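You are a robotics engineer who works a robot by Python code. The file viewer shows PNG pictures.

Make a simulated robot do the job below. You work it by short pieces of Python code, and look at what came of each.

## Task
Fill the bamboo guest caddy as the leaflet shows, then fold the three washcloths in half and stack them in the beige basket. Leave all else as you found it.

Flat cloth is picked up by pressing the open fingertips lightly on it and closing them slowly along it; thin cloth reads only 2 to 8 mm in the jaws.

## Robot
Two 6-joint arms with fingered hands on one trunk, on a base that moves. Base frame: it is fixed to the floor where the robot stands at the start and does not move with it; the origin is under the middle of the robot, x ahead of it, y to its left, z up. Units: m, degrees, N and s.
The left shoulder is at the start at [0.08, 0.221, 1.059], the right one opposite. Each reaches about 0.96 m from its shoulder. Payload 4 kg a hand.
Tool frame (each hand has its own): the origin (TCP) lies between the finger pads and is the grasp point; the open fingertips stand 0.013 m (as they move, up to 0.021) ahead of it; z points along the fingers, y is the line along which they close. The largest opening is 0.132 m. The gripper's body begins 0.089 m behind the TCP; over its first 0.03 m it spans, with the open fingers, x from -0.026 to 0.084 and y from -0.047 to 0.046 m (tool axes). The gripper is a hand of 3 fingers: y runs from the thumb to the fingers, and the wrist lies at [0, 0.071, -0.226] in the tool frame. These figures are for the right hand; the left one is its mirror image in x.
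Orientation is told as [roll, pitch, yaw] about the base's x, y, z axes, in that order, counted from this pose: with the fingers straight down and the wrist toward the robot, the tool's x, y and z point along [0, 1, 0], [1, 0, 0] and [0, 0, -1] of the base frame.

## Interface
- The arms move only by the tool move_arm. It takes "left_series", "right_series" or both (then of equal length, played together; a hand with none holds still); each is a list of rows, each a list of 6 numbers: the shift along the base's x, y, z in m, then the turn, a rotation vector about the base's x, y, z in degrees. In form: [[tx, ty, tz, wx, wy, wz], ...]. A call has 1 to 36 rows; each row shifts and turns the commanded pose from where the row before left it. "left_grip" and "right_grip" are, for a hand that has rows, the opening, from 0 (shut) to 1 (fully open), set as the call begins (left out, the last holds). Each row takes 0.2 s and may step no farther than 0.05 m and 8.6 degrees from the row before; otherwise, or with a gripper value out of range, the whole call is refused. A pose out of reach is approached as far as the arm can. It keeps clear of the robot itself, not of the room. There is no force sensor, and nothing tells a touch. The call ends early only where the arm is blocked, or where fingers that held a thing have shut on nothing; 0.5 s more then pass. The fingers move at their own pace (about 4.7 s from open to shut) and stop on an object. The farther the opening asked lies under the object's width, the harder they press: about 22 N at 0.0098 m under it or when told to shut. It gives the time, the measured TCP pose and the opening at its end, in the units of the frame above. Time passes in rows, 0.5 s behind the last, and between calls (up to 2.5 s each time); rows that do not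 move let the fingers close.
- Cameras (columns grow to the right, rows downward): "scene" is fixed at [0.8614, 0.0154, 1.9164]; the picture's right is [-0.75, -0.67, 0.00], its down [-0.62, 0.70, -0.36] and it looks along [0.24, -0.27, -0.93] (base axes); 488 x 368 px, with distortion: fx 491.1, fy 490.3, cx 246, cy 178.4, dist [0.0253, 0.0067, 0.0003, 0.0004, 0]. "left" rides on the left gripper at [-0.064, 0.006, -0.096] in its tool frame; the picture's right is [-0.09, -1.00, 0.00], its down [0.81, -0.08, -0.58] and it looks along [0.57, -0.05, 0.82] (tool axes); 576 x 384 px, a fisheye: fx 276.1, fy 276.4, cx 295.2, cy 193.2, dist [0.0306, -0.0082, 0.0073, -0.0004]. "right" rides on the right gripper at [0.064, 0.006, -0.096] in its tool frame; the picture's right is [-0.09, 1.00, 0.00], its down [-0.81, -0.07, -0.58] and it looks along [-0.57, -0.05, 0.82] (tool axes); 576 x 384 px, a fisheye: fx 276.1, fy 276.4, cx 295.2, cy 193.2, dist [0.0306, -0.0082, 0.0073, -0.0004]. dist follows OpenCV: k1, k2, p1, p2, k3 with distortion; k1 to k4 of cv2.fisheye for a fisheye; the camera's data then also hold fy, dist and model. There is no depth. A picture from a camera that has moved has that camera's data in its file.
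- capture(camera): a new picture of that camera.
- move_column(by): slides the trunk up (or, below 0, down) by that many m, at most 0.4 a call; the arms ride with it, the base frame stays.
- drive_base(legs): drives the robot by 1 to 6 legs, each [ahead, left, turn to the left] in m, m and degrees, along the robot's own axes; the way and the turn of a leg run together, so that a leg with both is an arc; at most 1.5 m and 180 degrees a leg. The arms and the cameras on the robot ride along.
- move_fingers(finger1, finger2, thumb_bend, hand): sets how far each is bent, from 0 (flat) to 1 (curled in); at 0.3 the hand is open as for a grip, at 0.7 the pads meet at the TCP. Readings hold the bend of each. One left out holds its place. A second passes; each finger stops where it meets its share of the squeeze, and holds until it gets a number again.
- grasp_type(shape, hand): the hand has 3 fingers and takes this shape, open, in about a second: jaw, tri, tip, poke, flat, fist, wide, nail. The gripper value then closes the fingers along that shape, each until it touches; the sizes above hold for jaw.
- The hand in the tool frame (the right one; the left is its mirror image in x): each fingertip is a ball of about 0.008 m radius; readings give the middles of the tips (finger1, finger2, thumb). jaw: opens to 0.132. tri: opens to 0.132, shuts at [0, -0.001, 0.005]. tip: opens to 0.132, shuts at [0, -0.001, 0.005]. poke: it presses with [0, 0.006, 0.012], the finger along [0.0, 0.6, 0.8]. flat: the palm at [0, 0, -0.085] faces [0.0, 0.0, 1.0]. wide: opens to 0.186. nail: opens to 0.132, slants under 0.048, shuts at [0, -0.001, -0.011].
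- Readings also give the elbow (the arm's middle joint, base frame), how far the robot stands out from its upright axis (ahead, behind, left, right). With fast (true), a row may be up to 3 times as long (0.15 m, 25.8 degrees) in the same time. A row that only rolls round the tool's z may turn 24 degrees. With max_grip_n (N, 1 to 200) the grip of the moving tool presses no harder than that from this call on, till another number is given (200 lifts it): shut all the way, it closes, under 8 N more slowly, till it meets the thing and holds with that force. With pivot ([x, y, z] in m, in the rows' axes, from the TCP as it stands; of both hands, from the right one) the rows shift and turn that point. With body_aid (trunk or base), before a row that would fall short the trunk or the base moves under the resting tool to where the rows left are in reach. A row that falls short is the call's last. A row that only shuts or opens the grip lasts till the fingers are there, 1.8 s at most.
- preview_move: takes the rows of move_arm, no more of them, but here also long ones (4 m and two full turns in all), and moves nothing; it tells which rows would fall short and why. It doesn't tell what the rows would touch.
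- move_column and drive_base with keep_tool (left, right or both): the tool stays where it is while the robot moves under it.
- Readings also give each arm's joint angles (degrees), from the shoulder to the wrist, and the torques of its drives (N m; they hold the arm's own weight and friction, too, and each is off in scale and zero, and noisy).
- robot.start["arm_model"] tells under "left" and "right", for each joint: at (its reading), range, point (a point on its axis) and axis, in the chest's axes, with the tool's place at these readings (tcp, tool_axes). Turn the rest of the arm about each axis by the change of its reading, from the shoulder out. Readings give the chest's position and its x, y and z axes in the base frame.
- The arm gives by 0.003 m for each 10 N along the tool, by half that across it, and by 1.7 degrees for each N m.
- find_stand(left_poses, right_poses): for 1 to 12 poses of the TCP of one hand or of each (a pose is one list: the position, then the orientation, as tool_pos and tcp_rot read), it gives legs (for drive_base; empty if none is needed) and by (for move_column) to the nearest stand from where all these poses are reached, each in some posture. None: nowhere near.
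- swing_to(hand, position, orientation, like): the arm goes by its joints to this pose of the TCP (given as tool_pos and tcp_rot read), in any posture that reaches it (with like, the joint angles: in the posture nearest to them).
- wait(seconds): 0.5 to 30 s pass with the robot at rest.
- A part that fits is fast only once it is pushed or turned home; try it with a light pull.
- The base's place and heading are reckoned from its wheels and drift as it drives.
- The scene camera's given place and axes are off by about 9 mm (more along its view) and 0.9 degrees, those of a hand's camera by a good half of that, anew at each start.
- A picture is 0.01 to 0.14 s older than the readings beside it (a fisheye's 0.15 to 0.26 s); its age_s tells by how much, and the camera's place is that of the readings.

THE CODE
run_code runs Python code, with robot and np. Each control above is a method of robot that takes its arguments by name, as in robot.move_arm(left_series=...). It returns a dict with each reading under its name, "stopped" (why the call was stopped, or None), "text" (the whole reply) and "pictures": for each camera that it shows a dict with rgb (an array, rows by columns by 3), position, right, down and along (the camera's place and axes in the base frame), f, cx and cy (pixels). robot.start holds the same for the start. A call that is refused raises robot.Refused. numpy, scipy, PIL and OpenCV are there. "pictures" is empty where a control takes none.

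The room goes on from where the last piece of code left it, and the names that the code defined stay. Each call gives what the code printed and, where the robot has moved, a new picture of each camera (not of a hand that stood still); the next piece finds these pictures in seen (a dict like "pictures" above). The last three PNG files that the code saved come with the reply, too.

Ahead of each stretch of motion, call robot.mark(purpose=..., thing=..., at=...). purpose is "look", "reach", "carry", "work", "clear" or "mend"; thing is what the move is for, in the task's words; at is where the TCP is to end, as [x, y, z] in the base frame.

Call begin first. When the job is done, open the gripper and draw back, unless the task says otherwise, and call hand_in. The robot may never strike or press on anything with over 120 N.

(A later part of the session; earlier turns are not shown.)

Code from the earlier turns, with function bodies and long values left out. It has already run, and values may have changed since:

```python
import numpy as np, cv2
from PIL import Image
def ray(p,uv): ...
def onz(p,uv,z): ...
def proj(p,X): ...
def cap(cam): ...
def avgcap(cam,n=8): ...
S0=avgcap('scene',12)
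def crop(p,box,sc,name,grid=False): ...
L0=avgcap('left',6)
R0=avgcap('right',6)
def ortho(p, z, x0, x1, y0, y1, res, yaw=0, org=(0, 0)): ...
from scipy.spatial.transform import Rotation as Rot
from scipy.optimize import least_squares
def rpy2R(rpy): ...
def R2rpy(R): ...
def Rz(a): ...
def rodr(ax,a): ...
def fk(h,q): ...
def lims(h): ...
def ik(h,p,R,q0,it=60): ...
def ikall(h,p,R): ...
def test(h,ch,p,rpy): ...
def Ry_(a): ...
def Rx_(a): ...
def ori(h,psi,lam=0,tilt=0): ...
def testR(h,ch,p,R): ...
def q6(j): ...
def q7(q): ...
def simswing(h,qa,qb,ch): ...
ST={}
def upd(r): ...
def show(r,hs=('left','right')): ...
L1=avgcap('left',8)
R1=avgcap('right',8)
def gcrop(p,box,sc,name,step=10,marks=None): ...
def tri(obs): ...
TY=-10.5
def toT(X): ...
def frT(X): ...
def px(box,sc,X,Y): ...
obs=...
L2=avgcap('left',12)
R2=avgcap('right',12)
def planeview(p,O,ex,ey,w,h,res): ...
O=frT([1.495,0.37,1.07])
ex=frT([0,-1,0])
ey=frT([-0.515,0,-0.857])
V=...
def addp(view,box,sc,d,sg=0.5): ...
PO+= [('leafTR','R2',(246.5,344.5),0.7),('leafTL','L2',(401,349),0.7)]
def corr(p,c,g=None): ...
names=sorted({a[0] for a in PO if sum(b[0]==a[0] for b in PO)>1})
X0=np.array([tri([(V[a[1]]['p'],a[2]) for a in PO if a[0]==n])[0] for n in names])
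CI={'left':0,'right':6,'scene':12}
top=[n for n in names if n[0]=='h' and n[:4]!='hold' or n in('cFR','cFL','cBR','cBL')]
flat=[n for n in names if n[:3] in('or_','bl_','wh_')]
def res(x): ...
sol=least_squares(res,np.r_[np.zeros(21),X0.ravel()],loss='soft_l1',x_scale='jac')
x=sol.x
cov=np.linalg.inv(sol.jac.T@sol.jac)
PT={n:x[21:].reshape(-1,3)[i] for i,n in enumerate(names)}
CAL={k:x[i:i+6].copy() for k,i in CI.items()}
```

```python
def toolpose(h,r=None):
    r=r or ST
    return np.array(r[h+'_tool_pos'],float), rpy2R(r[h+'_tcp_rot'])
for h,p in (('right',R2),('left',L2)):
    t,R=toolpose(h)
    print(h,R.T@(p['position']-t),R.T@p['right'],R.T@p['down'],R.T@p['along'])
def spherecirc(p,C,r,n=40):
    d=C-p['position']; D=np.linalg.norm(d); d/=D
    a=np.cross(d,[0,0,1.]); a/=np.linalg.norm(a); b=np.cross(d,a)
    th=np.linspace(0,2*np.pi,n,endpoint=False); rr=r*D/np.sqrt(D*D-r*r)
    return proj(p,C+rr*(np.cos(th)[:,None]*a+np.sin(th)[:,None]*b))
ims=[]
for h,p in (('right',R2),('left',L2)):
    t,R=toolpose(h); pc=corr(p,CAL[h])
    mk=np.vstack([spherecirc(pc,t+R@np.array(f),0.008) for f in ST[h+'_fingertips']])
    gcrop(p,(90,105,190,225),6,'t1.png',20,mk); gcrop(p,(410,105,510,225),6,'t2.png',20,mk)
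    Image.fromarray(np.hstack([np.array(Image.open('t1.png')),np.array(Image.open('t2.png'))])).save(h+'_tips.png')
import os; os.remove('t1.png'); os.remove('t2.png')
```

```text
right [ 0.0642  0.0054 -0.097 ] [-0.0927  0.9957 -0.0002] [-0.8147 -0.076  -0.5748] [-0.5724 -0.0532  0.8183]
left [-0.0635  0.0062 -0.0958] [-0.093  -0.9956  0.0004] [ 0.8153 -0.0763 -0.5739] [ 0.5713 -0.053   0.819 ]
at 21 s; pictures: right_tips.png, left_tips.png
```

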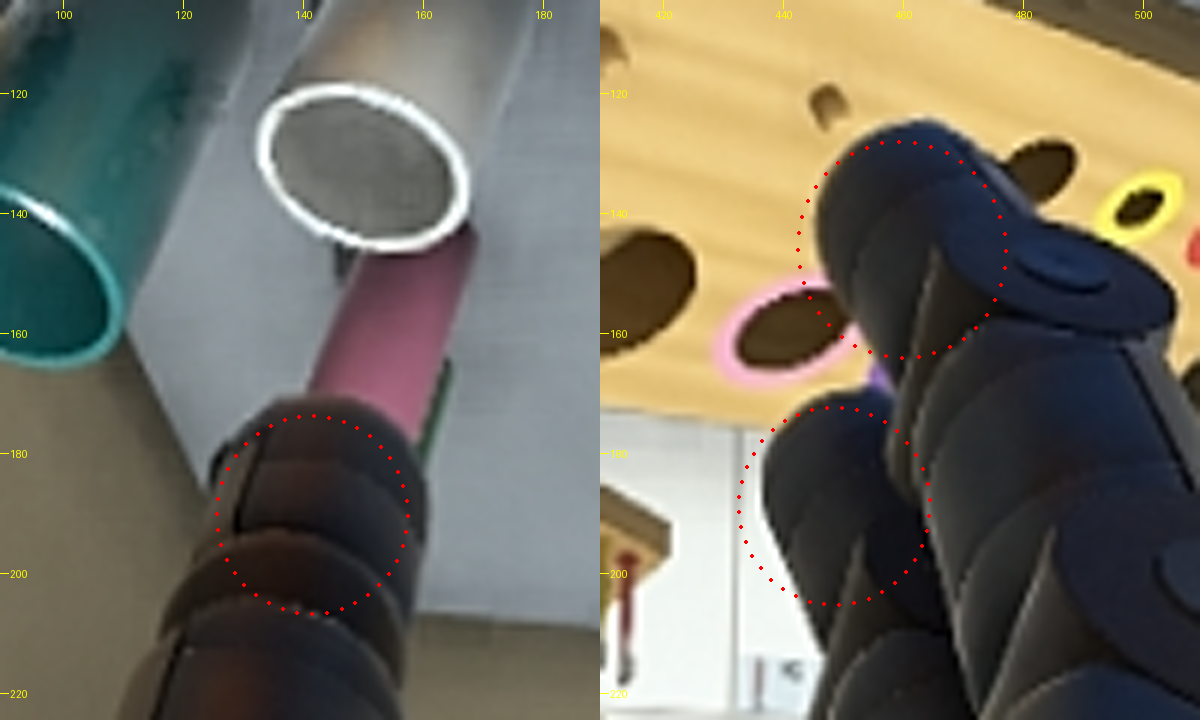

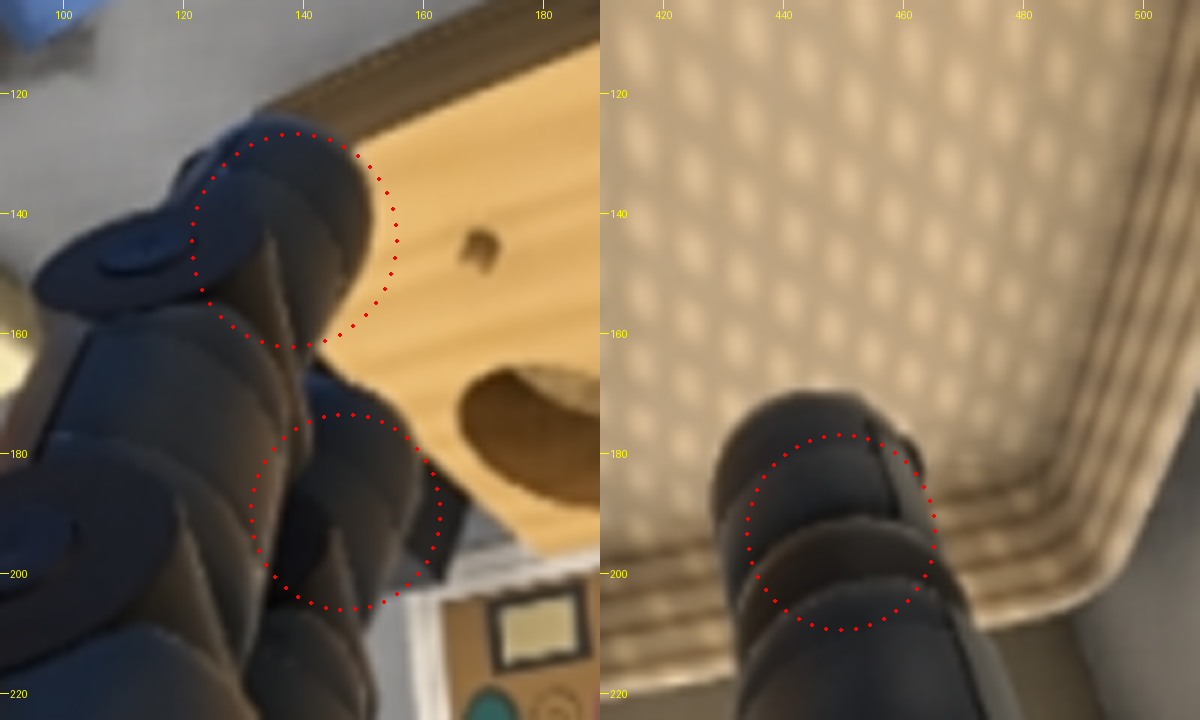

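```python
from scipy.spatial.transform import Slerp
def C(p,cam): return corr(p,CAL[cam])
print('table right edge',toT(onz(C(R2,'right'),[(61,22),(75.5,73),(111,161),(123,184)],0.801)))
print('table back edge',toT(onz(C(R2,'right'),[(160,206),(230,212.5)],0.801)))
print('scene edge',toT(onz(C(S0,'scene'),[(236,42),(414.5,236),(262,366)],0.801)))
print('green top',toT(onz(C(S0,'scene'),[px((180,55),8,496,162)],0.897)))
print('basket rim',toT(onz(C(L2,'left'),[(380,72),(392,57),(530,38),(543,50),(497,200),(480,208),(403,221),(396,215)],0.86)))
def TP(h):
    t,R=toolpose(h); return toT(t),Rz(-TY)@R
def chest():
    return np.array(ST['chest position'],float),np.array(ST['chest axes'],float).T
def mkpath(p0,R0,wps,step=0.04,rstep=7.5,blend=0.03,ease=True):
    # wps: list of (pos,R or None) in table frame; returns poses at row ends
    P=[np.array(p0,float)];Rs=[R0]
    for w in wps:
        P.append(np.array(w[0],float)); Rs.append(Rs[-1] if w[1] is None else w[1])
    n=len(P)-1
    Ls=np.array([max(np.linalg.norm(P[i+1]-P[i]),np.degrees(Rot.from_matrix(Rs[i+1]@Rs[i].T).magnitude())/rstep*step,1e-4) for i in range(n)])
    cum=np.r_[0,np.cumsum(Ls)]; sl=Slerp(cum,Rot.from_matrix(np.array(Rs)))
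    def lin(s_): return np.array([np.interp(s_,cum,[p[k] for p in P]) for k in range(3)])
    def at(s_):
        for i in range(1,n):
            b=min(blend,Ls[i-1]/2,Ls[i]/2)
            if abs(s_-cum[i])<b:
                t=(s_-cum[i]+b)/(2*b); return (1-t)**2*lin(cum[i]-b)+2*t*(1-t)*P[i]+t*t*lin(cum[i]+b)
        return lin(s_)
    L=cum[-1]
    for N in range(1,200):
        w=np.ones(N)
        if ease and N>=3: w[0]=w[-1]=0.5
        if ease and N>=7: w[0]=w[-1]=0.35; w[1]=w[-2]=0.72
        if L/w.sum()*w.max()<=step*1.0001: break
    ss=np.minimum(np.cumsum(w)/w.sum()*L,L)
    return [(at(s_),sl(s_).as_matrix()) for s_ in ss]
def torows(p0,R0,poses):
    rows=[];p,R=p0,R0
    for p1,R1_ in poses:
        rows.append(np.r_[frT(p1-p),frT(np.degrees(Rot.from_matrix(R1_@R.T).as_rotvec()))].round(5).tolist()); p,R=p1,R1_
    return rows
def handpts(h,op):
    sg=1 if h=='right' else -1
    o=op/2+0.018; pts=[]
    for x_ in(-0.021,0.021): pts+= [(x_,o,0.008),(x_,max(o+0.008,0.046),-0.04),(x_,o-0.016,0.013)]
    for x_ in(-0.009,0.009): pts+= [(x_,-o,0.008),(x_,-max(o+0.008,0.046),-0.04),(x_,-o+0.016,0.013)]
    for x_ in(-0.028,0.03,0.084):
        for y_ in(-0.047,0.047):
            for z_ in(-0.089,-0.125): pts.append((sg*x_,y_,z_))
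    return np.array(pts)
WALL_R,WALL_L=-0.345,0.535
def leafd(X):
    X=np.atleast_2d(X); n=np.array([-0.857,0,0.515]); d=(X-np.array([1.30,0,0.803]))@n
    e=np.maximum(np.maximum(X[:,1]-0.335,-0.088-X[:,1]),0); t=np.maximum((X-np.array([1.30,0,0.803]))@np.array([0.515,0,0.857])-0.30,0)
    return np.where((e>0)|(t>0),np.sqrt(d**2+e**2+t**2),d)
def check(h,poses,op=0.06,q=None,verbose=True,chst=None):
    cp,cR=chst or chest(); q=q6(ST[h+'_joint angles']) if q is None else q; L=lims(h); worst=dict(err=0,marg=999,wallR=9,wallL=9,leaf=9,dq=0,elbz=9)
    for i,(p,R) in enumerate(poses):
        qn,e=ik(h,cR.T@(frT(p)-cp),cR.T@Rz(TY)@R,q)
        worst['dq']=max(worst['dq'],np.abs(qn-q).max()); q=qn
        _,_,pts,_=fk(h,q); W=toT(pts@cR.T+cp); H=p+handpts(h,op)@R.T
        worst['err']=max(worst['err'],e); m=np.minimum(q-L[:,0],L[:,1]-q)
        if m.min()<worst['marg']: worst['marg']=m.min(); worst['mj']=(i,int(m.argmin()))
        worst['wallR']=min(worst['wallR'],H[:,1].min()-WALL_R,W[2:,1].min()-0.06-WALL_R)
        worst['wallL']=min(worst['wallL'],WALL_L-H[:,1].max(),WALL_L-W[2:,1].max()-0.06)
        worst['leaf']=min(worst['leaf'],leafd(H).min(),leafd(W[2:]).min()-0.06)
        worst['elbz']=min(worst['elbz'],W[2:,2].min())
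    if verbose: print(h,len(poses),'rows',{k:(round(float(v),3) if k!='mj' else v) for k,v in worst.items()},'q',q.round(0),'elb',W[2].round(2),'wr',W[4].round(2))
    return q,worst
def plan(h,wps,**k):
    p0,R0=TP(h); return mkpath(p0,R0,wps,**k)
def go(right=None,left=None,rg=None,lg=None,hold=0,**kw):
    a={}; n=max(len(x) for x in(right,left) if x is not None)+hold
    for h,ps,g in(('right',right,rg),('left',left,lg)):
        if ps is None: continue
        rows=torows(*TP(h),ps); rows+= [[0.0]*6]*(n-len(rows)); a[h+'_series']=rows
        if g is not None: a[h+'_grip']=g
    r=upd(robot.move_arm(**a,**kw))
    print('t',r['time_s'],'stopped',r['stopped'])
    for h,ps in(('right',right),('left',left)):
        if ps is None: continue
        p,R=TP(h); s_=''
        if len(ps): s_='err mm %s deg %.2f'%(((p-ps[-1][0])*1000).round(1),np.degrees(Rot.from_matrix(R@ps[-1][1].T).magnitude()))
        print(' ',h,p.round(4),s_,'open',r[h+'_opening'],'q',r[h+'_joint angles'])
    return r
def mark(purpose,thing,p): robot.mark(purpose=purpose,thing=thing,at=frT(p).round(3).tolist())
print(TP('right'),TP('left'))
pr=plan('right',[((1.15,-0.19,1.02),ori('right',105,14)),((1.27,-0.228,0.985),ori('right',105,3)),((1.3055,-0.234,0.93),ori('right',105,0))])
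check('right',pr,0.10)
pl=plan('left',[((1.055,0.374,0.915),ori('left',-130,30))])
check('left',pl,0.132);
```

```text
table right edge [[ 1.1054 -0.3402  0.801 ]
 [ 1.1793 -0.3424  0.801 ]
 [ 1.3586 -0.3441  0.801 ]
 [ 1.4264 -0.3428  0.801 ]]
table back edge [[ 1.4965 -0.2806  0.801 ]
 [ 1.4987 -0.1306  0.801 ]]
scene edge [[ 1.4963 -0.344   0.801 ]
 [ 0.8122 -0.3381  0.801 ]
 [ 0.8141  0.1212  0.801 ]]
green top [[ 1.3578 -0.2517  0.897 ]]
basket rim [[1.1415 0.3526 0.86  ]
 [1.1288 0.3656 0.86  ]
 [1.1285 0.5055 0.86  ]
 [1.1429 0.5247 0.86  ]
 [1.4118 0.5256 0.86  ]
 [1.4275 0.497  0.86  ]
 [1.4226 0.3593 0.86  ]
 [1.3984 0.3483 0.86  ]]
(array([ 1.0917, -0.0732,  1.0198]), array([[-0.9094, -0.2571,  0.3269],
       [-0.2414,  0.9664,  0.0887],
       [-0.3387,  0.0017, -0.9409]])) (array([1.0922, 0.2971, 1.0097]), array([[ 0.853 , -0.4226,  0.3063],
       [-0.3971, -0.9063, -0.1446],
       [ 0.3387,  0.0017, -0.9409]]))
right 11 rows {'err': 0.0, 'marg': 8.891, 'wallR': 0.035, 'wallL': 0.511, 'leaf': 0.092, 'dq': 9.969, 'elbz': 1.053, 'mj': (0, 2)} q [  10.   27.   76.  -36.  -85. -117.] elb [ 0.95 -0.11  1.11] wr [ 1.29 -0.17  1.16]
left 5 rows {'err': 0.0, 'marg': 10.066, 'wallR': 0.566, 'wallL': 0.038, 'leaf': 0.232, 'dq': 12.905, 'elbz': 1.057, 'mj': (1, 2)} q [   8.  -32.  131.  -11.  -52. -124.] elb [0.58 0.35 1.09] wr [0.92 0.39 1.11]
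at 21 s; pictures: none, as the robot has not moved
```

```python
mark('reach','pink bottle',(1.3055,-0.234,0.93))
r=go(right=pr,left=pl,rg=0.45)
R3=avgcap('right',8); L3=avgcap('left',8); print(ST['right_fingertips'])
```

```text
t 23.4 stopped None
  right [ 1.3048 -0.2344  0.9303] err mm [-0.7 -0.4  0.3] deg 0.30 open 0.0593 q [9.8, 26.8, 0.0, 77.0, -35.5, -85.3, -117.8]
  left [1.0545 0.3737 0.916 ] err mm [-0.5 -0.3  1. ] deg 0.20 open 0.1319 q [8.0, -32.6, 0.0, 132.0, -10.9, -52.0, -123.6]
[[0.0118, 0.0372, 0.0046], [-0.0116, 0.0372, 0.005], [0.0, -0.0392, 0.0047]]
at 23 s; pictures: scene, right, left
```

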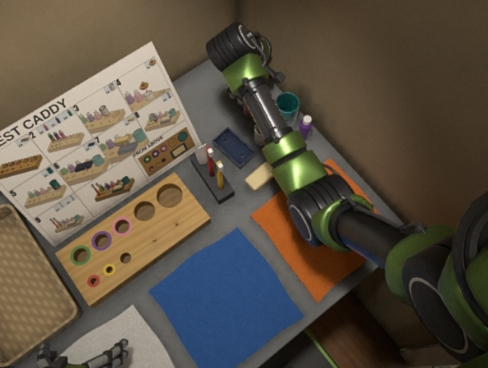

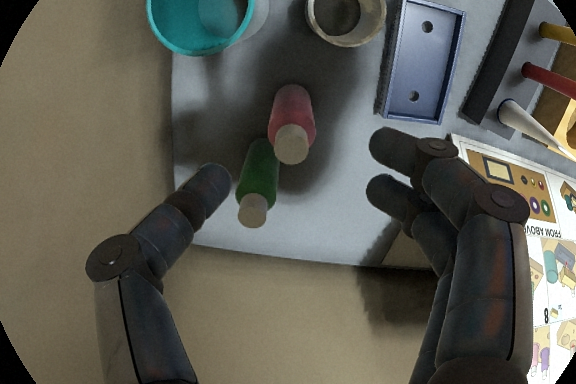

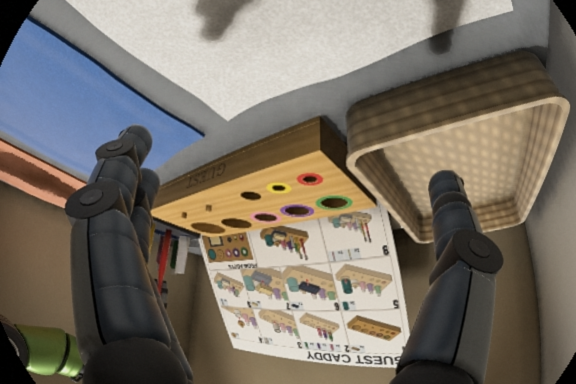

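```python
def toolray(h,p,uv,r=None):
    t,R=toolpose(h,r); pc=C(p,h); return R.T@(pc['position']-t), ray(pc,uv)@R
o,d=toolray('right',R3,[(435,147),(499,201),(487,152),(514,207),(531,215),(530,330)])
print(o+d*((0.022-o[0])/d[:,:1]))
o,d=toolray('right',R3,[(110,258),(86,265),(100,340)])
print(o+d*((0.010-o[0])/d[:,:1]))
gcrop(R3,(135,0,335,240),5,'a.png',20); gcrop(R3,(360,0,576,170),5,'b.png',20); gcrop(L3,(145,105,395,285),5,'c.png',20)
```

```text
[[ 0.022   0.0492 -0.0158]
 [ 0.022   0.0554 -0.0469]
 [ 0.022   0.0686 -0.0204]
 [ 0.022   0.0587 -0.05  ]
 [ 0.022   0.0623 -0.0538]
 [ 0.022   0.042  -0.0819]]
[[ 0.01   -0.0572 -0.0483]
 [ 0.01   -0.066  -0.0518]
 [ 0.01   -0.0463 -0.0752]]
at 23 s; pictures: a.png, b.png, c.png
```

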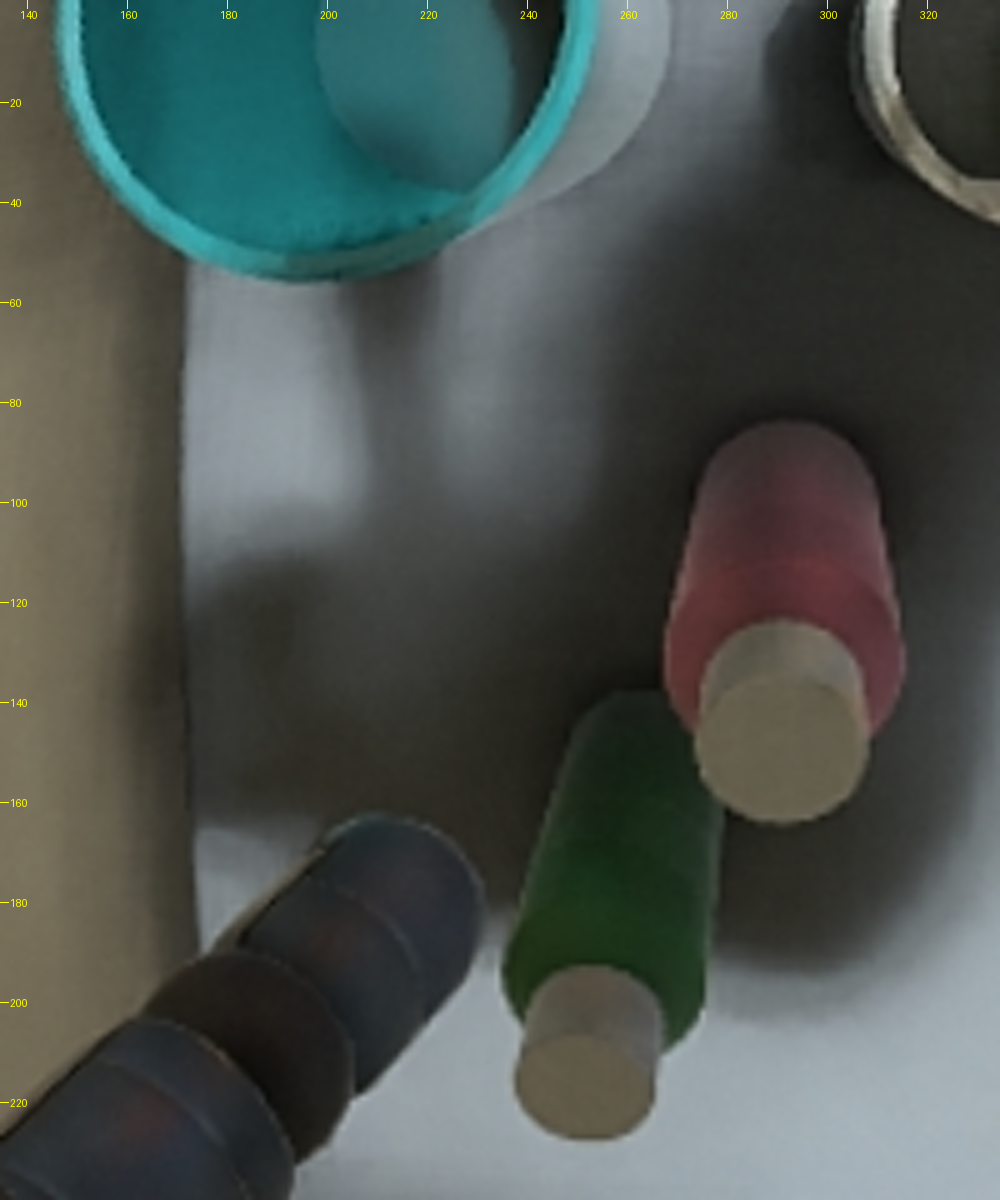

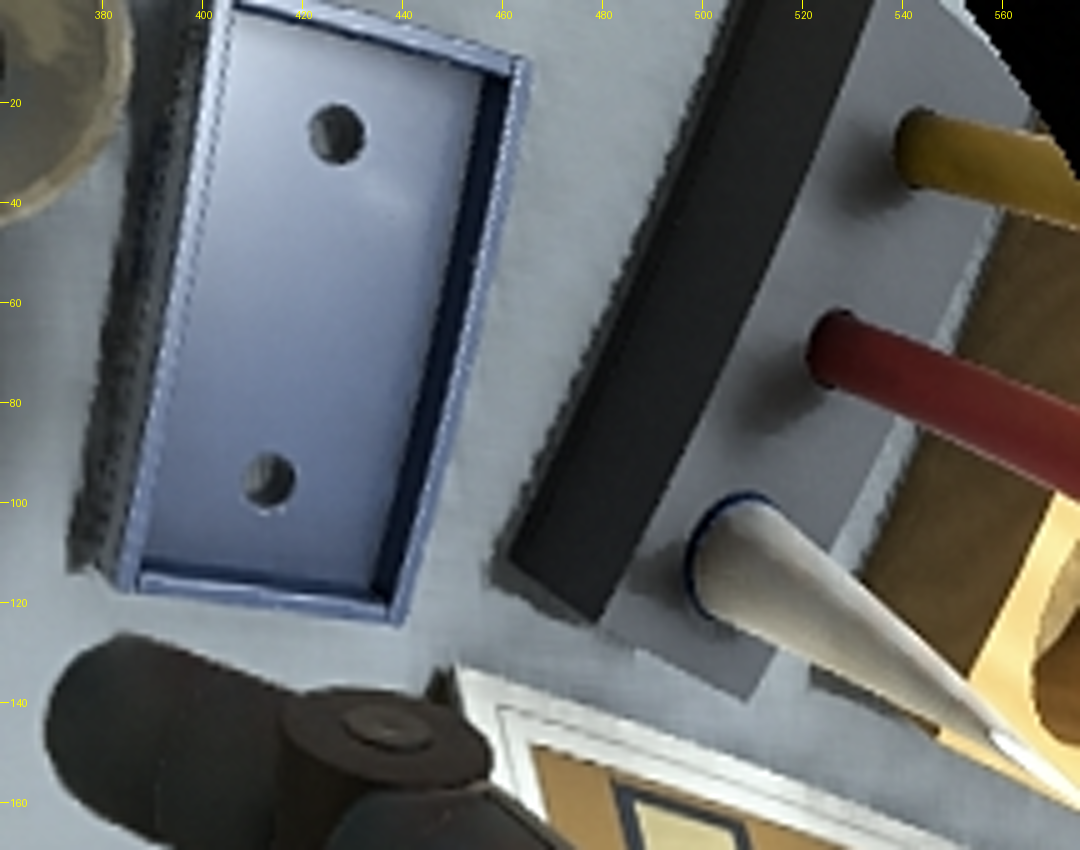

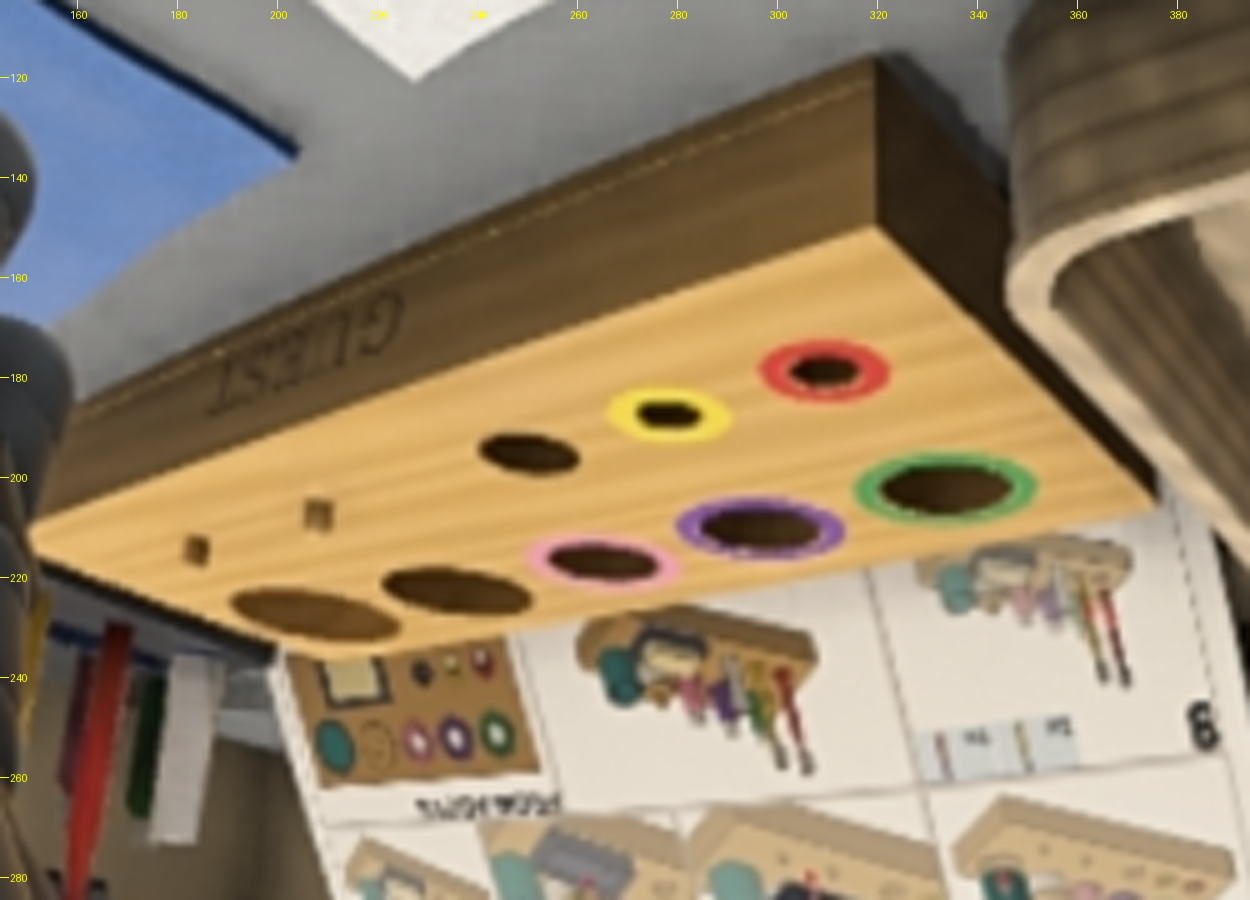

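```python
V['R3']=dict(p=R3,cam='right',grp=0); V['L3']=dict(p=L3,cam='left',grp=0)
addp('R3',(135,0),5,dict(pinktop=(782,749),greentop=(586,1087)))
addp('R3',(360,0),5,dict(dishNL=(531,58),dishFR=(116,592),dishFL=(403,628),dh1=(337,134),dh2=(269,480),holdFR=(602,623),holdFL=(749,701),leafBR=(455,664)))
addp('R2',(45,20),4,dict(dh1=(684,339),dh2=(709,473),leafBR=(852,522)))
addp('S',(180,55),8,dict(dh1=(498,804),dh2=(361,681),greentop=(496,162)),0.35)
addp('L3',(145,105),5,dict(cFL=(877,225),cBL=(1158,504),cFLb=(877,55),hTum=(316,615),hJar=(458,591),hPink=(603,562),hPur=(761,528),hGreen=(946,488),hTube=(529,454),hYel=(669,415),hRed=(825,371),bl_farleft=(298,157),wh_farright=(414,82),peg1=(319,514),peg2=(197,550)))
addp('L2',(135,35),5,dict(cFLb=(1081,48),peg1=(353,499),peg2=(175,559)))
addp('R2',(320,45),5,dict(peg1=(641,390),peg2=(455,343)))
addp('S',(45,160),7,dict(peg1=(765,557),peg2=(920,449)),0.5)
def runBA(quiet=False):
    global CAL,PT,VC,VX
    names=sorted({a[0] for a in PO if sum(b[0]==a[0] for b in PO)>1})
    X0=np.array([tri([(C(V[a[1]]['p'],V[a[1]]['cam']),a[2]) for a in PO if a[0]==n])[0] for n in names])
    idx={n:i for i,n in enumerate(names)}; vs=list(V); nv=len(vs)
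    top=[idx[n] for n in names if (n[0]=='h' and n[:4]!='hold') or n in('cFR','cFL','cBR','cBL')]
    flat=[idx[n] for n in names if n[:3] in('or_','bl_','wh_')]
    byv={k:[a for a in PO if a[1]==k and a[0] in idx] for k in vs}
    pr=np.r_[[.003]*3,[.35]*3,[.003]*3,[.35]*3,[.015]*3,[1]*3,.015,.015,1]; pv=np.tile([.0005]*3+[.1]*3,nv)
    def cams_(x): return {k:corr(V[k]['p'],x[CI[V[k]['cam']]:CI[V[k]['cam']]+6]+x[21+6*i:27+6*i],x[18:21] if V[k]['grp'] else None) for i,k in enumerate(vs)}
    def res(x):
        X=x[21+6*nv:].reshape(-1,3); out=[]; cams=cams_(x)
        for k in vs:
            a=byv[k]
            if a: out.append(((proj(cams[k],X[[idx[b[0]] for b in a]])-np.array([b[2] for b in a]))/np.array([[b[3]] for b in a])).ravel())
        zt=X[top,2]; zf=X[flat,2]
        return np.r_[np.concatenate(out),x[:21]/pr,x[21:21+6*nv]/pv,(zt-zt.mean())/0.0002,(zf-zf.mean())/0.001]
    sol=least_squares(res,np.r_[CAL['left'],CAL['right'],CAL['scene'],np.zeros(3+6*nv),X0.ravel()],loss='soft_l1',x_scale='jac',max_nfev=40)
    x=sol.x; sd=np.sqrt(np.diag(np.linalg.inv(sol.jac.T@sol.jac)))
    CAL={k:x[i:i+6].copy() for k,i in CI.items()}; VC=cams_(x)
    PT={n:toT(x[21+6*nv:].reshape(-1,3)[i]) for i,n in enumerate(names)}
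    print('rms',np.sqrt(np.mean(sol.fun**2)).round(2)); print(CAL); print('sd',sd[:12].round(4),sd[21+6*nv:].reshape(-1,3)[idx['hPink']])
    for n,vn,uv,sg in PO:
        if n in idx:
            e=proj(VC[vn],frT(PT[n]))[0]-uv
            if np.abs(e).max()>1.2: print('  big',n,vn,e.round(1))
    if not quiet:
        for n in names: print(n,PT[n].round(4))
runBA()
```

```text
rms 0.53
{'left': array([-0.0002, -0.0001, -0.0025,  0.0363, -0.1283,  0.1857]), 'right': array([ 0.0004, -0.0012,  0.0015, -0.6815,  0.0739, -0.4721]), 'scene': array([ 0.0014, -0.0036, -0.0003, -0.1715,  1.3796,  0.1866])}
sd [0.0022 0.0022 0.0027 0.136  0.1979 0.1725 0.0023 0.0024 0.0022 0.1572 0.181  0.1716] [0.002  0.0022 0.0022]
  big dishNL R2 [-1.7 -1.2]
  big purpletop L2 [-0.3  1.4]
  big pinktop L1 [-0.9 -2.2]
bl_farleft [1.0929 0.2232 0.8024]
bl_farright [ 1.0843 -0.0251  0.8018]
bl_nearleft [0.8398 0.231  0.8017]
bl_nearright [ 0.8347 -0.0157  0.8012]
cBL [1.2799 0.3339 0.8356]
cBR [1.2771 0.0145 0.8356]
cFL [1.1368 0.3359 0.8356]
cFLb [1.1375 0.3354 0.7965]
cFR [1.1338 0.0162 0.8356]
dh1 [ 1.2205 -0.146   0.808 ]
dh2 [ 1.2792 -0.1388  0.8078]
dishFL [ 1.2953 -0.1087  0.8168]
dishFR [ 1.3018 -0.1633  0.8178]
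dishNL [ 1.197  -0.12    0.8147]
dishNR [ 1.2029 -0.1744  0.8189]
greentop [ 1.3598 -0.2533  0.8915]
hGreen [1.2417 0.2927 0.8356]
hJar [1.2399 0.1247 0.8356]
hPink [1.2406 0.1846 0.8356]
hPur [1.241  0.2387 0.8356]
hRed [1.1762 0.3001 0.8356]
hTube [1.1754 0.2182 0.8356]
hTum [1.2351 0.0579 0.8356]
hYel [1.1759 0.2602 0.8356]
holdNL [ 1.1569 -0.0256  0.8308]
holdNR [ 1.1532 -0.069   0.8304]
jartop [ 1.2299 -0.2197  0.8558]
knob [ 1.1664 -0.2305  0.8254]
leafBR [ 1.3026 -0.0862  0.8042]
leafTL [1.4538 0.333  1.0606]
leafTR [ 1.4544 -0.0858  1.0616]
or_farleft [ 1.0873 -0.0659  0.8024]
or_nearleft [ 0.8381 -0.057   0.8015]
peg1 [1.1696 0.1451 0.8396]
peg2 [1.1686 0.0858 0.84  ]
pinktop [ 1.3071 -0.2365  0.8932]
purpletop [ 1.172  -0.3015  0.8916]
tumtop [ 1.2387 -0.2981  0.8805]
wh_farright [1.0896 0.2638 0.8035]
wh_nearright [0.8355 0.2719 0.8016]
at 23 s; pictures: none, as the robot has not moved
```

```python
ZT=0.797; ZC=0.8356
Rg=ori('right',105,0); tgt=np.array([1.3071,-0.2365,0.860])-0.0013*Rg[:,1]
mark('reach','pink bottle',tgt)
r=go(right=plan('right',[((tgt[0],tgt[1],0.905),Rg),(tgt,Rg)],step=0.025),rg=0.36)
R4=avgcap('right',6); ST4=dict(ST)
r=go(right=[],rg=0.0,hold=1,max_grip_n=10)
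print(ST['right_fingertips'],ST['right_bend'])
R5=avgcap('right',6); ST5=dict(ST)
gcrop(R4,(190,70,410,300),5,'a.png',20);gcrop(R5,(190,70,410,300),5,'b.png',20)
```

```text
t 24.7 stopped None
  right [ 1.3072 -0.2373  0.8595] err mm [-0.2  0.4 -0.5] deg 0.30 open 0.0475 q [9.9, 27.2, 0.0, 64.5, -37.1, -75.7, -110.8]
t 26.6 stopped None
  right [ 1.3074 -0.2374  0.8594]  open 0.0224 q [9.9, 27.2, 0.0, 64.5, -37.1, -75.7, -110.8]
[[0.0121, 0.0192, 0.0052], [-0.0116, 0.0229, 0.0051], [0.0, -0.0185, 0.0033]] [0.63, 0.61, 0.64]
at 27 s; pictures: scene, right, a.png, b.png
```

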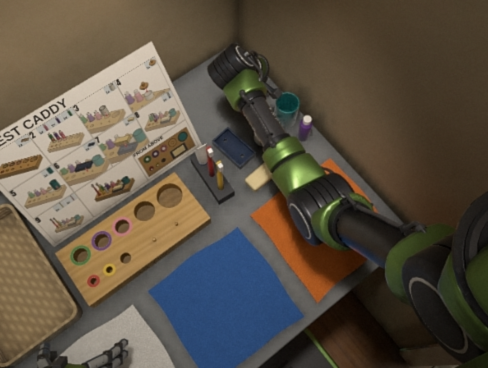

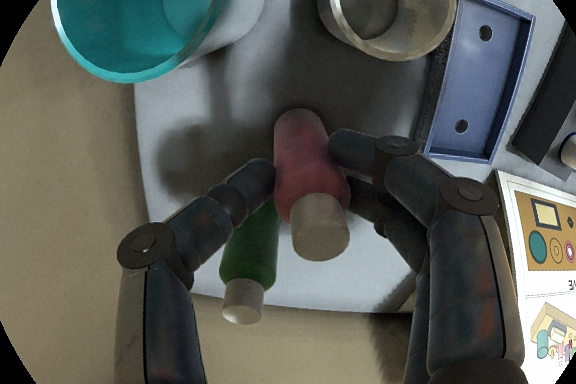

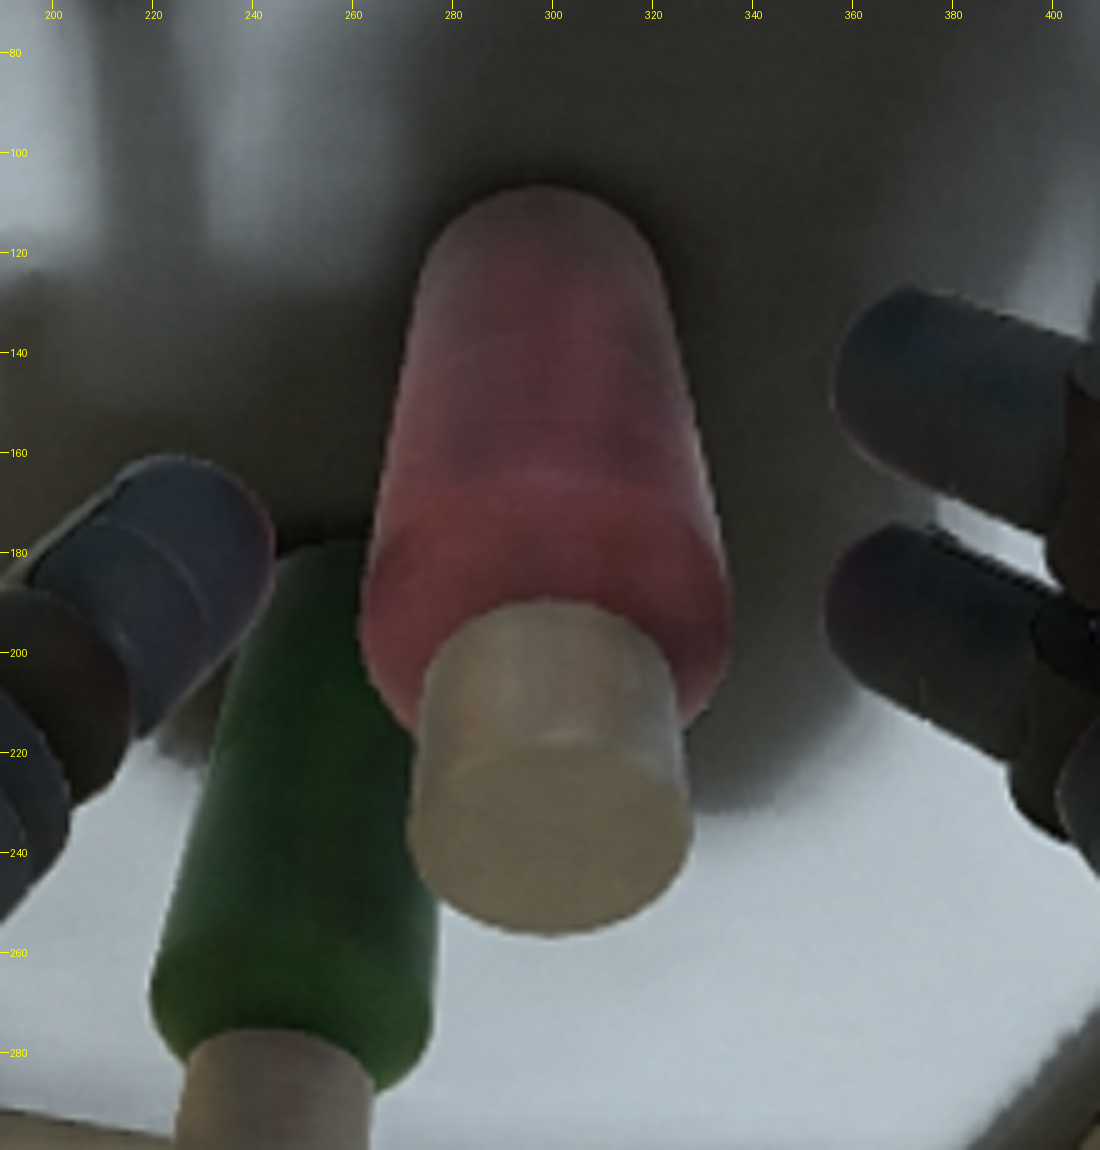

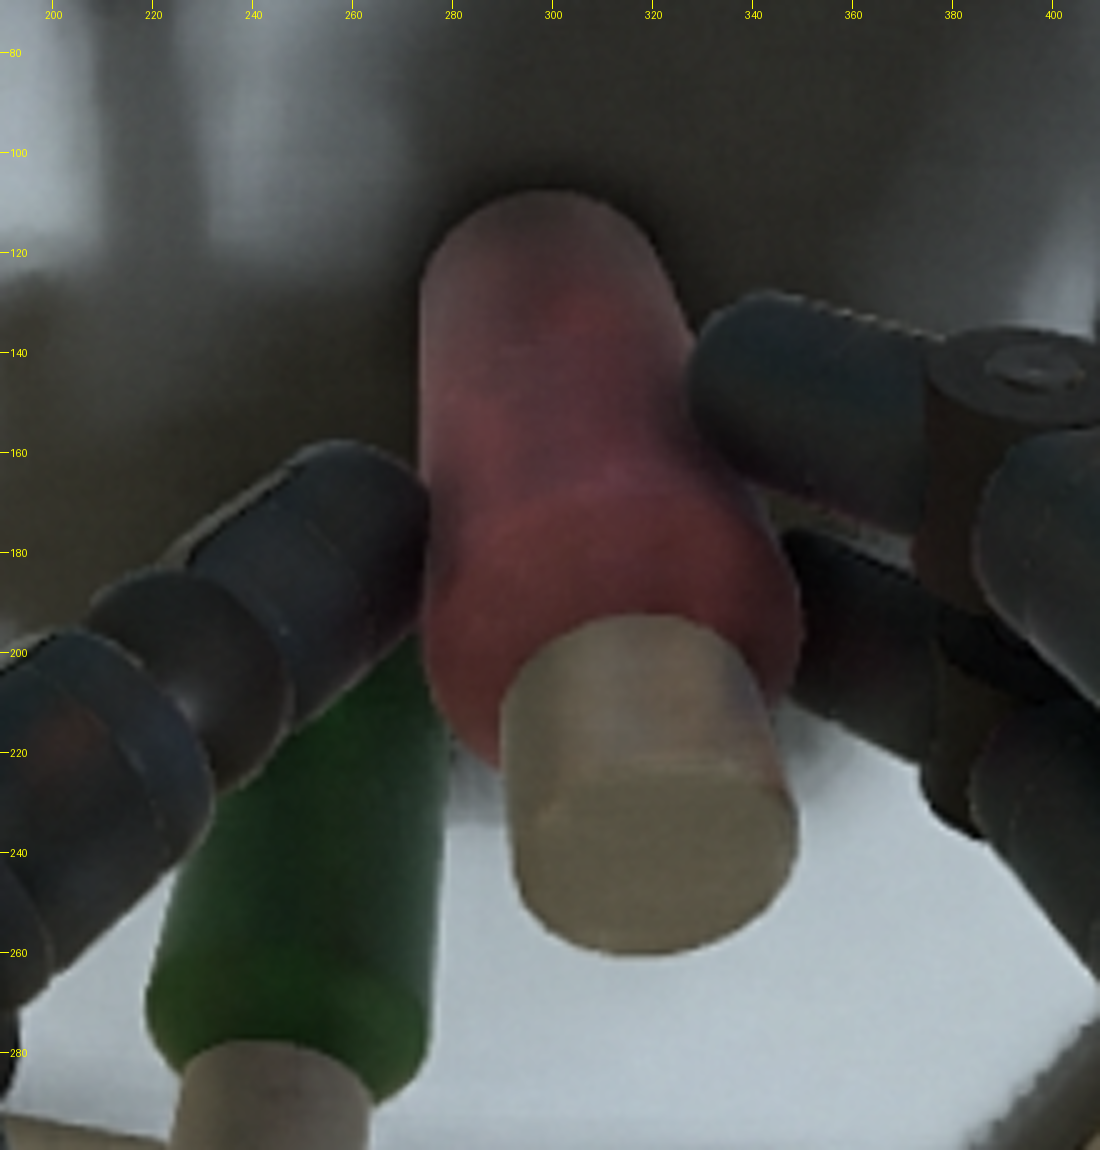

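```python
from scipy.ndimage import map_coordinates
def sdf_rev(X,prof):
    # X local Nx..x3 ; prof: list of (r,z) polygon from axis bottom to axis top (convex pieces not needed)
    r=np.hypot(X[...,0],X[...,1]); z=X[...,2]; P=np.stack([r,z],-1)
    pr=np.array(prof,float); dmin=np.full(r.shape,9.0); inside=np.zeros(r.shape,bool)
    for a,b in zip(pr[:-1],pr[1:]):
        e=b-a; t=np.clip(((P-a)@e)/max(e@e,1e-12),0,1); d=np.linalg.norm(P-a-t[...,None]*e,axis=-1); dmin=np.minimum(dmin,d)
        if abs(e[1])>1e-9:
            c=((a[1]<=z)!=(b[1]<=z))&(r<a[0]+(z-a[1])*e[0]/e[1]); inside^=c
    return np.where(inside,-dmin,dmin)
def axR(ax,ay): # tilt: axis direction (ax,ay,1)
    z=np.array([ax,ay,1.]); z/=np.linalg.norm(z); x_=np.cross([0,1,0],z); x_/=np.linalg.norm(x_); return np.stack([x_,np.cross(z,x_),z],1)
def silres(pc,uv,base,Rm,prof):
    o=(toT(pc['position'])-base)@Rm; d=toT(ray(pc,uv))@Rm
    H=max(a[1] for a in prof); c=np.array([0,0,H/2]); t0=(c-o)@d.T
    ts=t0[:,None]+np.linspace(-H*0.75-0.02,H*0.75+0.02,90)[None]; dt=ts[0,1]-ts[0,0]
    for k in range(3):
        s_=sdf_rev(o+d[:,None,:]*ts[...,None],prof); i=s_.argmin(1); tb=ts[np.arange(len(i)),i]; m=s_.min(1)
        ts=tb[:,None]+np.linspace(-dt,dt,13)[None]; dt=dt/6
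    return m/tb*pc['f']  # px
def pts(box,sc,L): return np.array([px(box,sc,X,Y) for X,Y in L])
def botprof(rb,h1,h2,rc,H): return [(0,0),(rb,0),(rb,h1),(rc,h2),(rc,H),(0,H)]
s3=pts((135,0),5,[(790,420),(745,431),(835,432),(706,470),(873,475),(690,540),(885,545),(675,600),(896,600),(665,655),(905,660),(680,712),(888,712),(696,755),(868,755),(715,797),(782,823),(845,799)])
s4=pts((190,70),5,[(543,186),(478,201),(610,203),(424,250),(660,255),(405,350),(681,350),(385,460),(706,460),(360,610),(732,615),(380,685),(715,690),(408,815),(693,818),(440,895),(550,937),(660,897)])
s5=pts((190,70),5,[(548,190),(480,206),(615,209),(425,265),(662,275),(420,350),(420,450),(755,495),(803,620),(790,680),(440,690),(503,760),(512,860),(799,835),(560,930),(640,956),(750,922)])
c3,c4,c5=C(R3,'right'),C(R4,'right'),C(R5,'right')
def f(x): 
    prof=botprof(*x[2:7]); b=np.array([x[0],x[1],ZT])
    return np.r_[silres(c3,s3,b,np.eye(3),prof),silres(c4,s4,b,np.eye(3),prof)]
so=least_squares(f,[1.307,-0.2365,0.014,0.072,0.08,0.009,0.096],x_scale=0.001,diff_step=None,loss='soft_l1'); print(so.x,np.abs(so.fun).round(1))
BOT=botprof(*so.x[2:7])
def f(x): return np.r_[silres(c5,s5,x[:3],axR(x[3],x[4]),BOT),(x[2]-ZT-0.0005)/0.001]
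so5=least_squares(f,[1.307,-0.2365,ZT,0,0],x_scale=[.001]*3+[.01]*2,loss='soft_l1'); print(so5.x,np.abs(so5.fun).round(1))
p,R=TP('right'); ax=axR(*so5.x[3:])[:,2]
print('bottom in tool',R.T@(so5.x[:3]-p),'axis',R.T@ax,'at tips',R.T@(so5.x[:3]+ax*0.058-p))
print('before',R.T@(np.r_[so.x[:2],0.855]-p))
```

```text
[ 1.3084 -0.2359  0.0152  0.0678  0.0764  0.0098  0.0914] [1.  0.7 1.2 0.2 1.  0.  1.4 0.2 1.2 0.3 1.  0.9 0.6 0.7 0.9 1.6 1.1 0.2 0.6 0.7 0.8 1.4 1.  0.2 0.4 0.1 0.7 0.6 0.2 1.2 0.3 1.1 0.5 1.1 0.1 0.1]
[ 1.3084 -0.236   0.7974  0.0067  0.0889] [0.1 0.1 0.  0.2 0.5 0.3 0.3 0.5 0.5 0.7 0.9 0.9 1.1 0.5 0.6 0.4 0.2 0.1]
bottom in tool [-0.0016  0.0013  0.0619] axis [-0.026   0.082  -0.9963] at tips [-0.0031  0.006   0.0042]
before [-0.0014  0.0012  0.0044]
at 27 s; pictures: none, as the robot has not moved
```

```python
def camintool(h,p,st):
    t,R=toolpose(h,st); return np.r_[R.T@(p['position']-t),R.T@p['right'],R.T@p['down']]
for h,p,st in (('right',R0,robot.start),('left',L0,robot.start),('right',R4,ST4),('right',R5,ST5),('left',L3,ST5)):
    print(h,camintool(h,p,st))
print(R4['position'],R5['position'],ST4['right_tool_pos'],ST5['right_tool_pos'],ST4['right_fingertips'])
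def nomcam(h):
    sg=1 if h=='right' else -1
    rt=np.array([-0.093,sg*0.9957,0]); dn=np.array([-sg*0.8150,-0.0761,-0.5744]); al=np.array([-sg*0.5720,-0.0534,0.8186])
    return dict(position=np.array([sg*0.064,0.006,-0.0962]),right=rt,down=dn,along=al,f=276.1,fy=276.4,cx=295.2,cy=193.2,dist=R0['dist'],model='fisheye')
TIPO=[] # hand, uv, centre, radius
def addtip(h,box,sc,L,c,r):
    for uv in pts(box,sc,L): TIPO.append((h,uv,np.array(c),r))
f4=ST4['right_fingertips']
addtip('right',(190,70),5,[(858,314),(836,355),(833,385),(846,420)],f4[0],0.008)
addtip('right',(190,70),5,[(850,549),(828,590),(824,615),(837,655)],f4[1],0.008)
addtip('right',(190,70),5,[(238,474),(266,505),(275,540),(268,580)],f4[2],0.009)
f0=[[0.012,0.0737,0.005],[-0.012,0.0737,0.005],[0,-0.0752,0.0037]]
addtip('right',(310,105),6,[(848,150),(824,190),(818,220),(826,262)],f0[0],0.008)
addtip('right',(310,105),6,[(790,412),(768,440),(763,470),(769,505)],f0[1],0.008)
addtip('right',(90,105),6,[(385,415),(415,455),(427,510)],f0[2],0.009)
addtip('left',(90,105),6,[(335,137),(362,168),(373,215),(366,255)],f0[1],0.008)
addtip('left',(90,105),6,[(385,400),(410,430),(421,470)],f0[0],0.008)
addtip('left',(310,105),6,[(760,405),(728,440),(712,490)],f0[2],0.009)
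def tipres(cal):
    out=[]
    for h in('right','left'):
        pc=corr(nomcam(h),cal[h]); a=[t for t in TIPO if t[0]==h]
        d=ray(pc,[t[1] for t in a]); v=np.array([t[2] for t in a])-pc['position']
        out.append((np.linalg.norm(np.cross(d,v),axis=1)-np.array([t[3] for t in a]))*1000)
    return np.concatenate(out)
print(tipres(CAL).round(1))
gcrop(R4,(40,0,540,200),3,'a.png',20); gcrop(R4,(190,240,320,330),6,'b.png',10)
```

```text
right [ 0.0631  0.0053 -0.0967 -0.0918  0.9958  0.001  -0.8142 -0.0744 -0.5759]
left [-0.0644  0.0058 -0.0958 -0.0932 -0.9956  0.0004  0.8143 -0.0764 -0.5755]
right [ 0.0644  0.0053 -0.0968 -0.0916  0.9958  0.0004 -0.8148 -0.0748 -0.5751]
right [ 0.0642  0.0053 -0.0969 -0.0932  0.9956 -0.0009 -0.8152 -0.0769 -0.5741]
left [-0.0636  0.0063 -0.0957 -0.0931 -0.9956  0.0005  0.8146 -0.0765 -0.575 ]
[ 1.178  -0.4713  0.9566] [ 1.1781 -0.4714  0.9565] [1.2421, -0.4716, 0.8595] [1.2422, -0.4717, 0.8594] [[0.0127, 0.0321, 0.0053], [-0.0117, 0.0315, 0.0051], [-0.0002, -0.0338, 0.0042]]
[-0.6 -1.9 -2.4 -3.   0.3 -1.8 -2.7 -3.9  4.1  4.2  3.5  2.2  0.3 -1.  -1.8 -2.8  1.3  0.2 -1.2 -2.8  2.8  2.4  1.6  2.1  1.2 -0.3 -1.6  2.7  1.5 -0.1  3.6
  2.7  1.3]
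at 27 s; pictures: a.png, b.png
```

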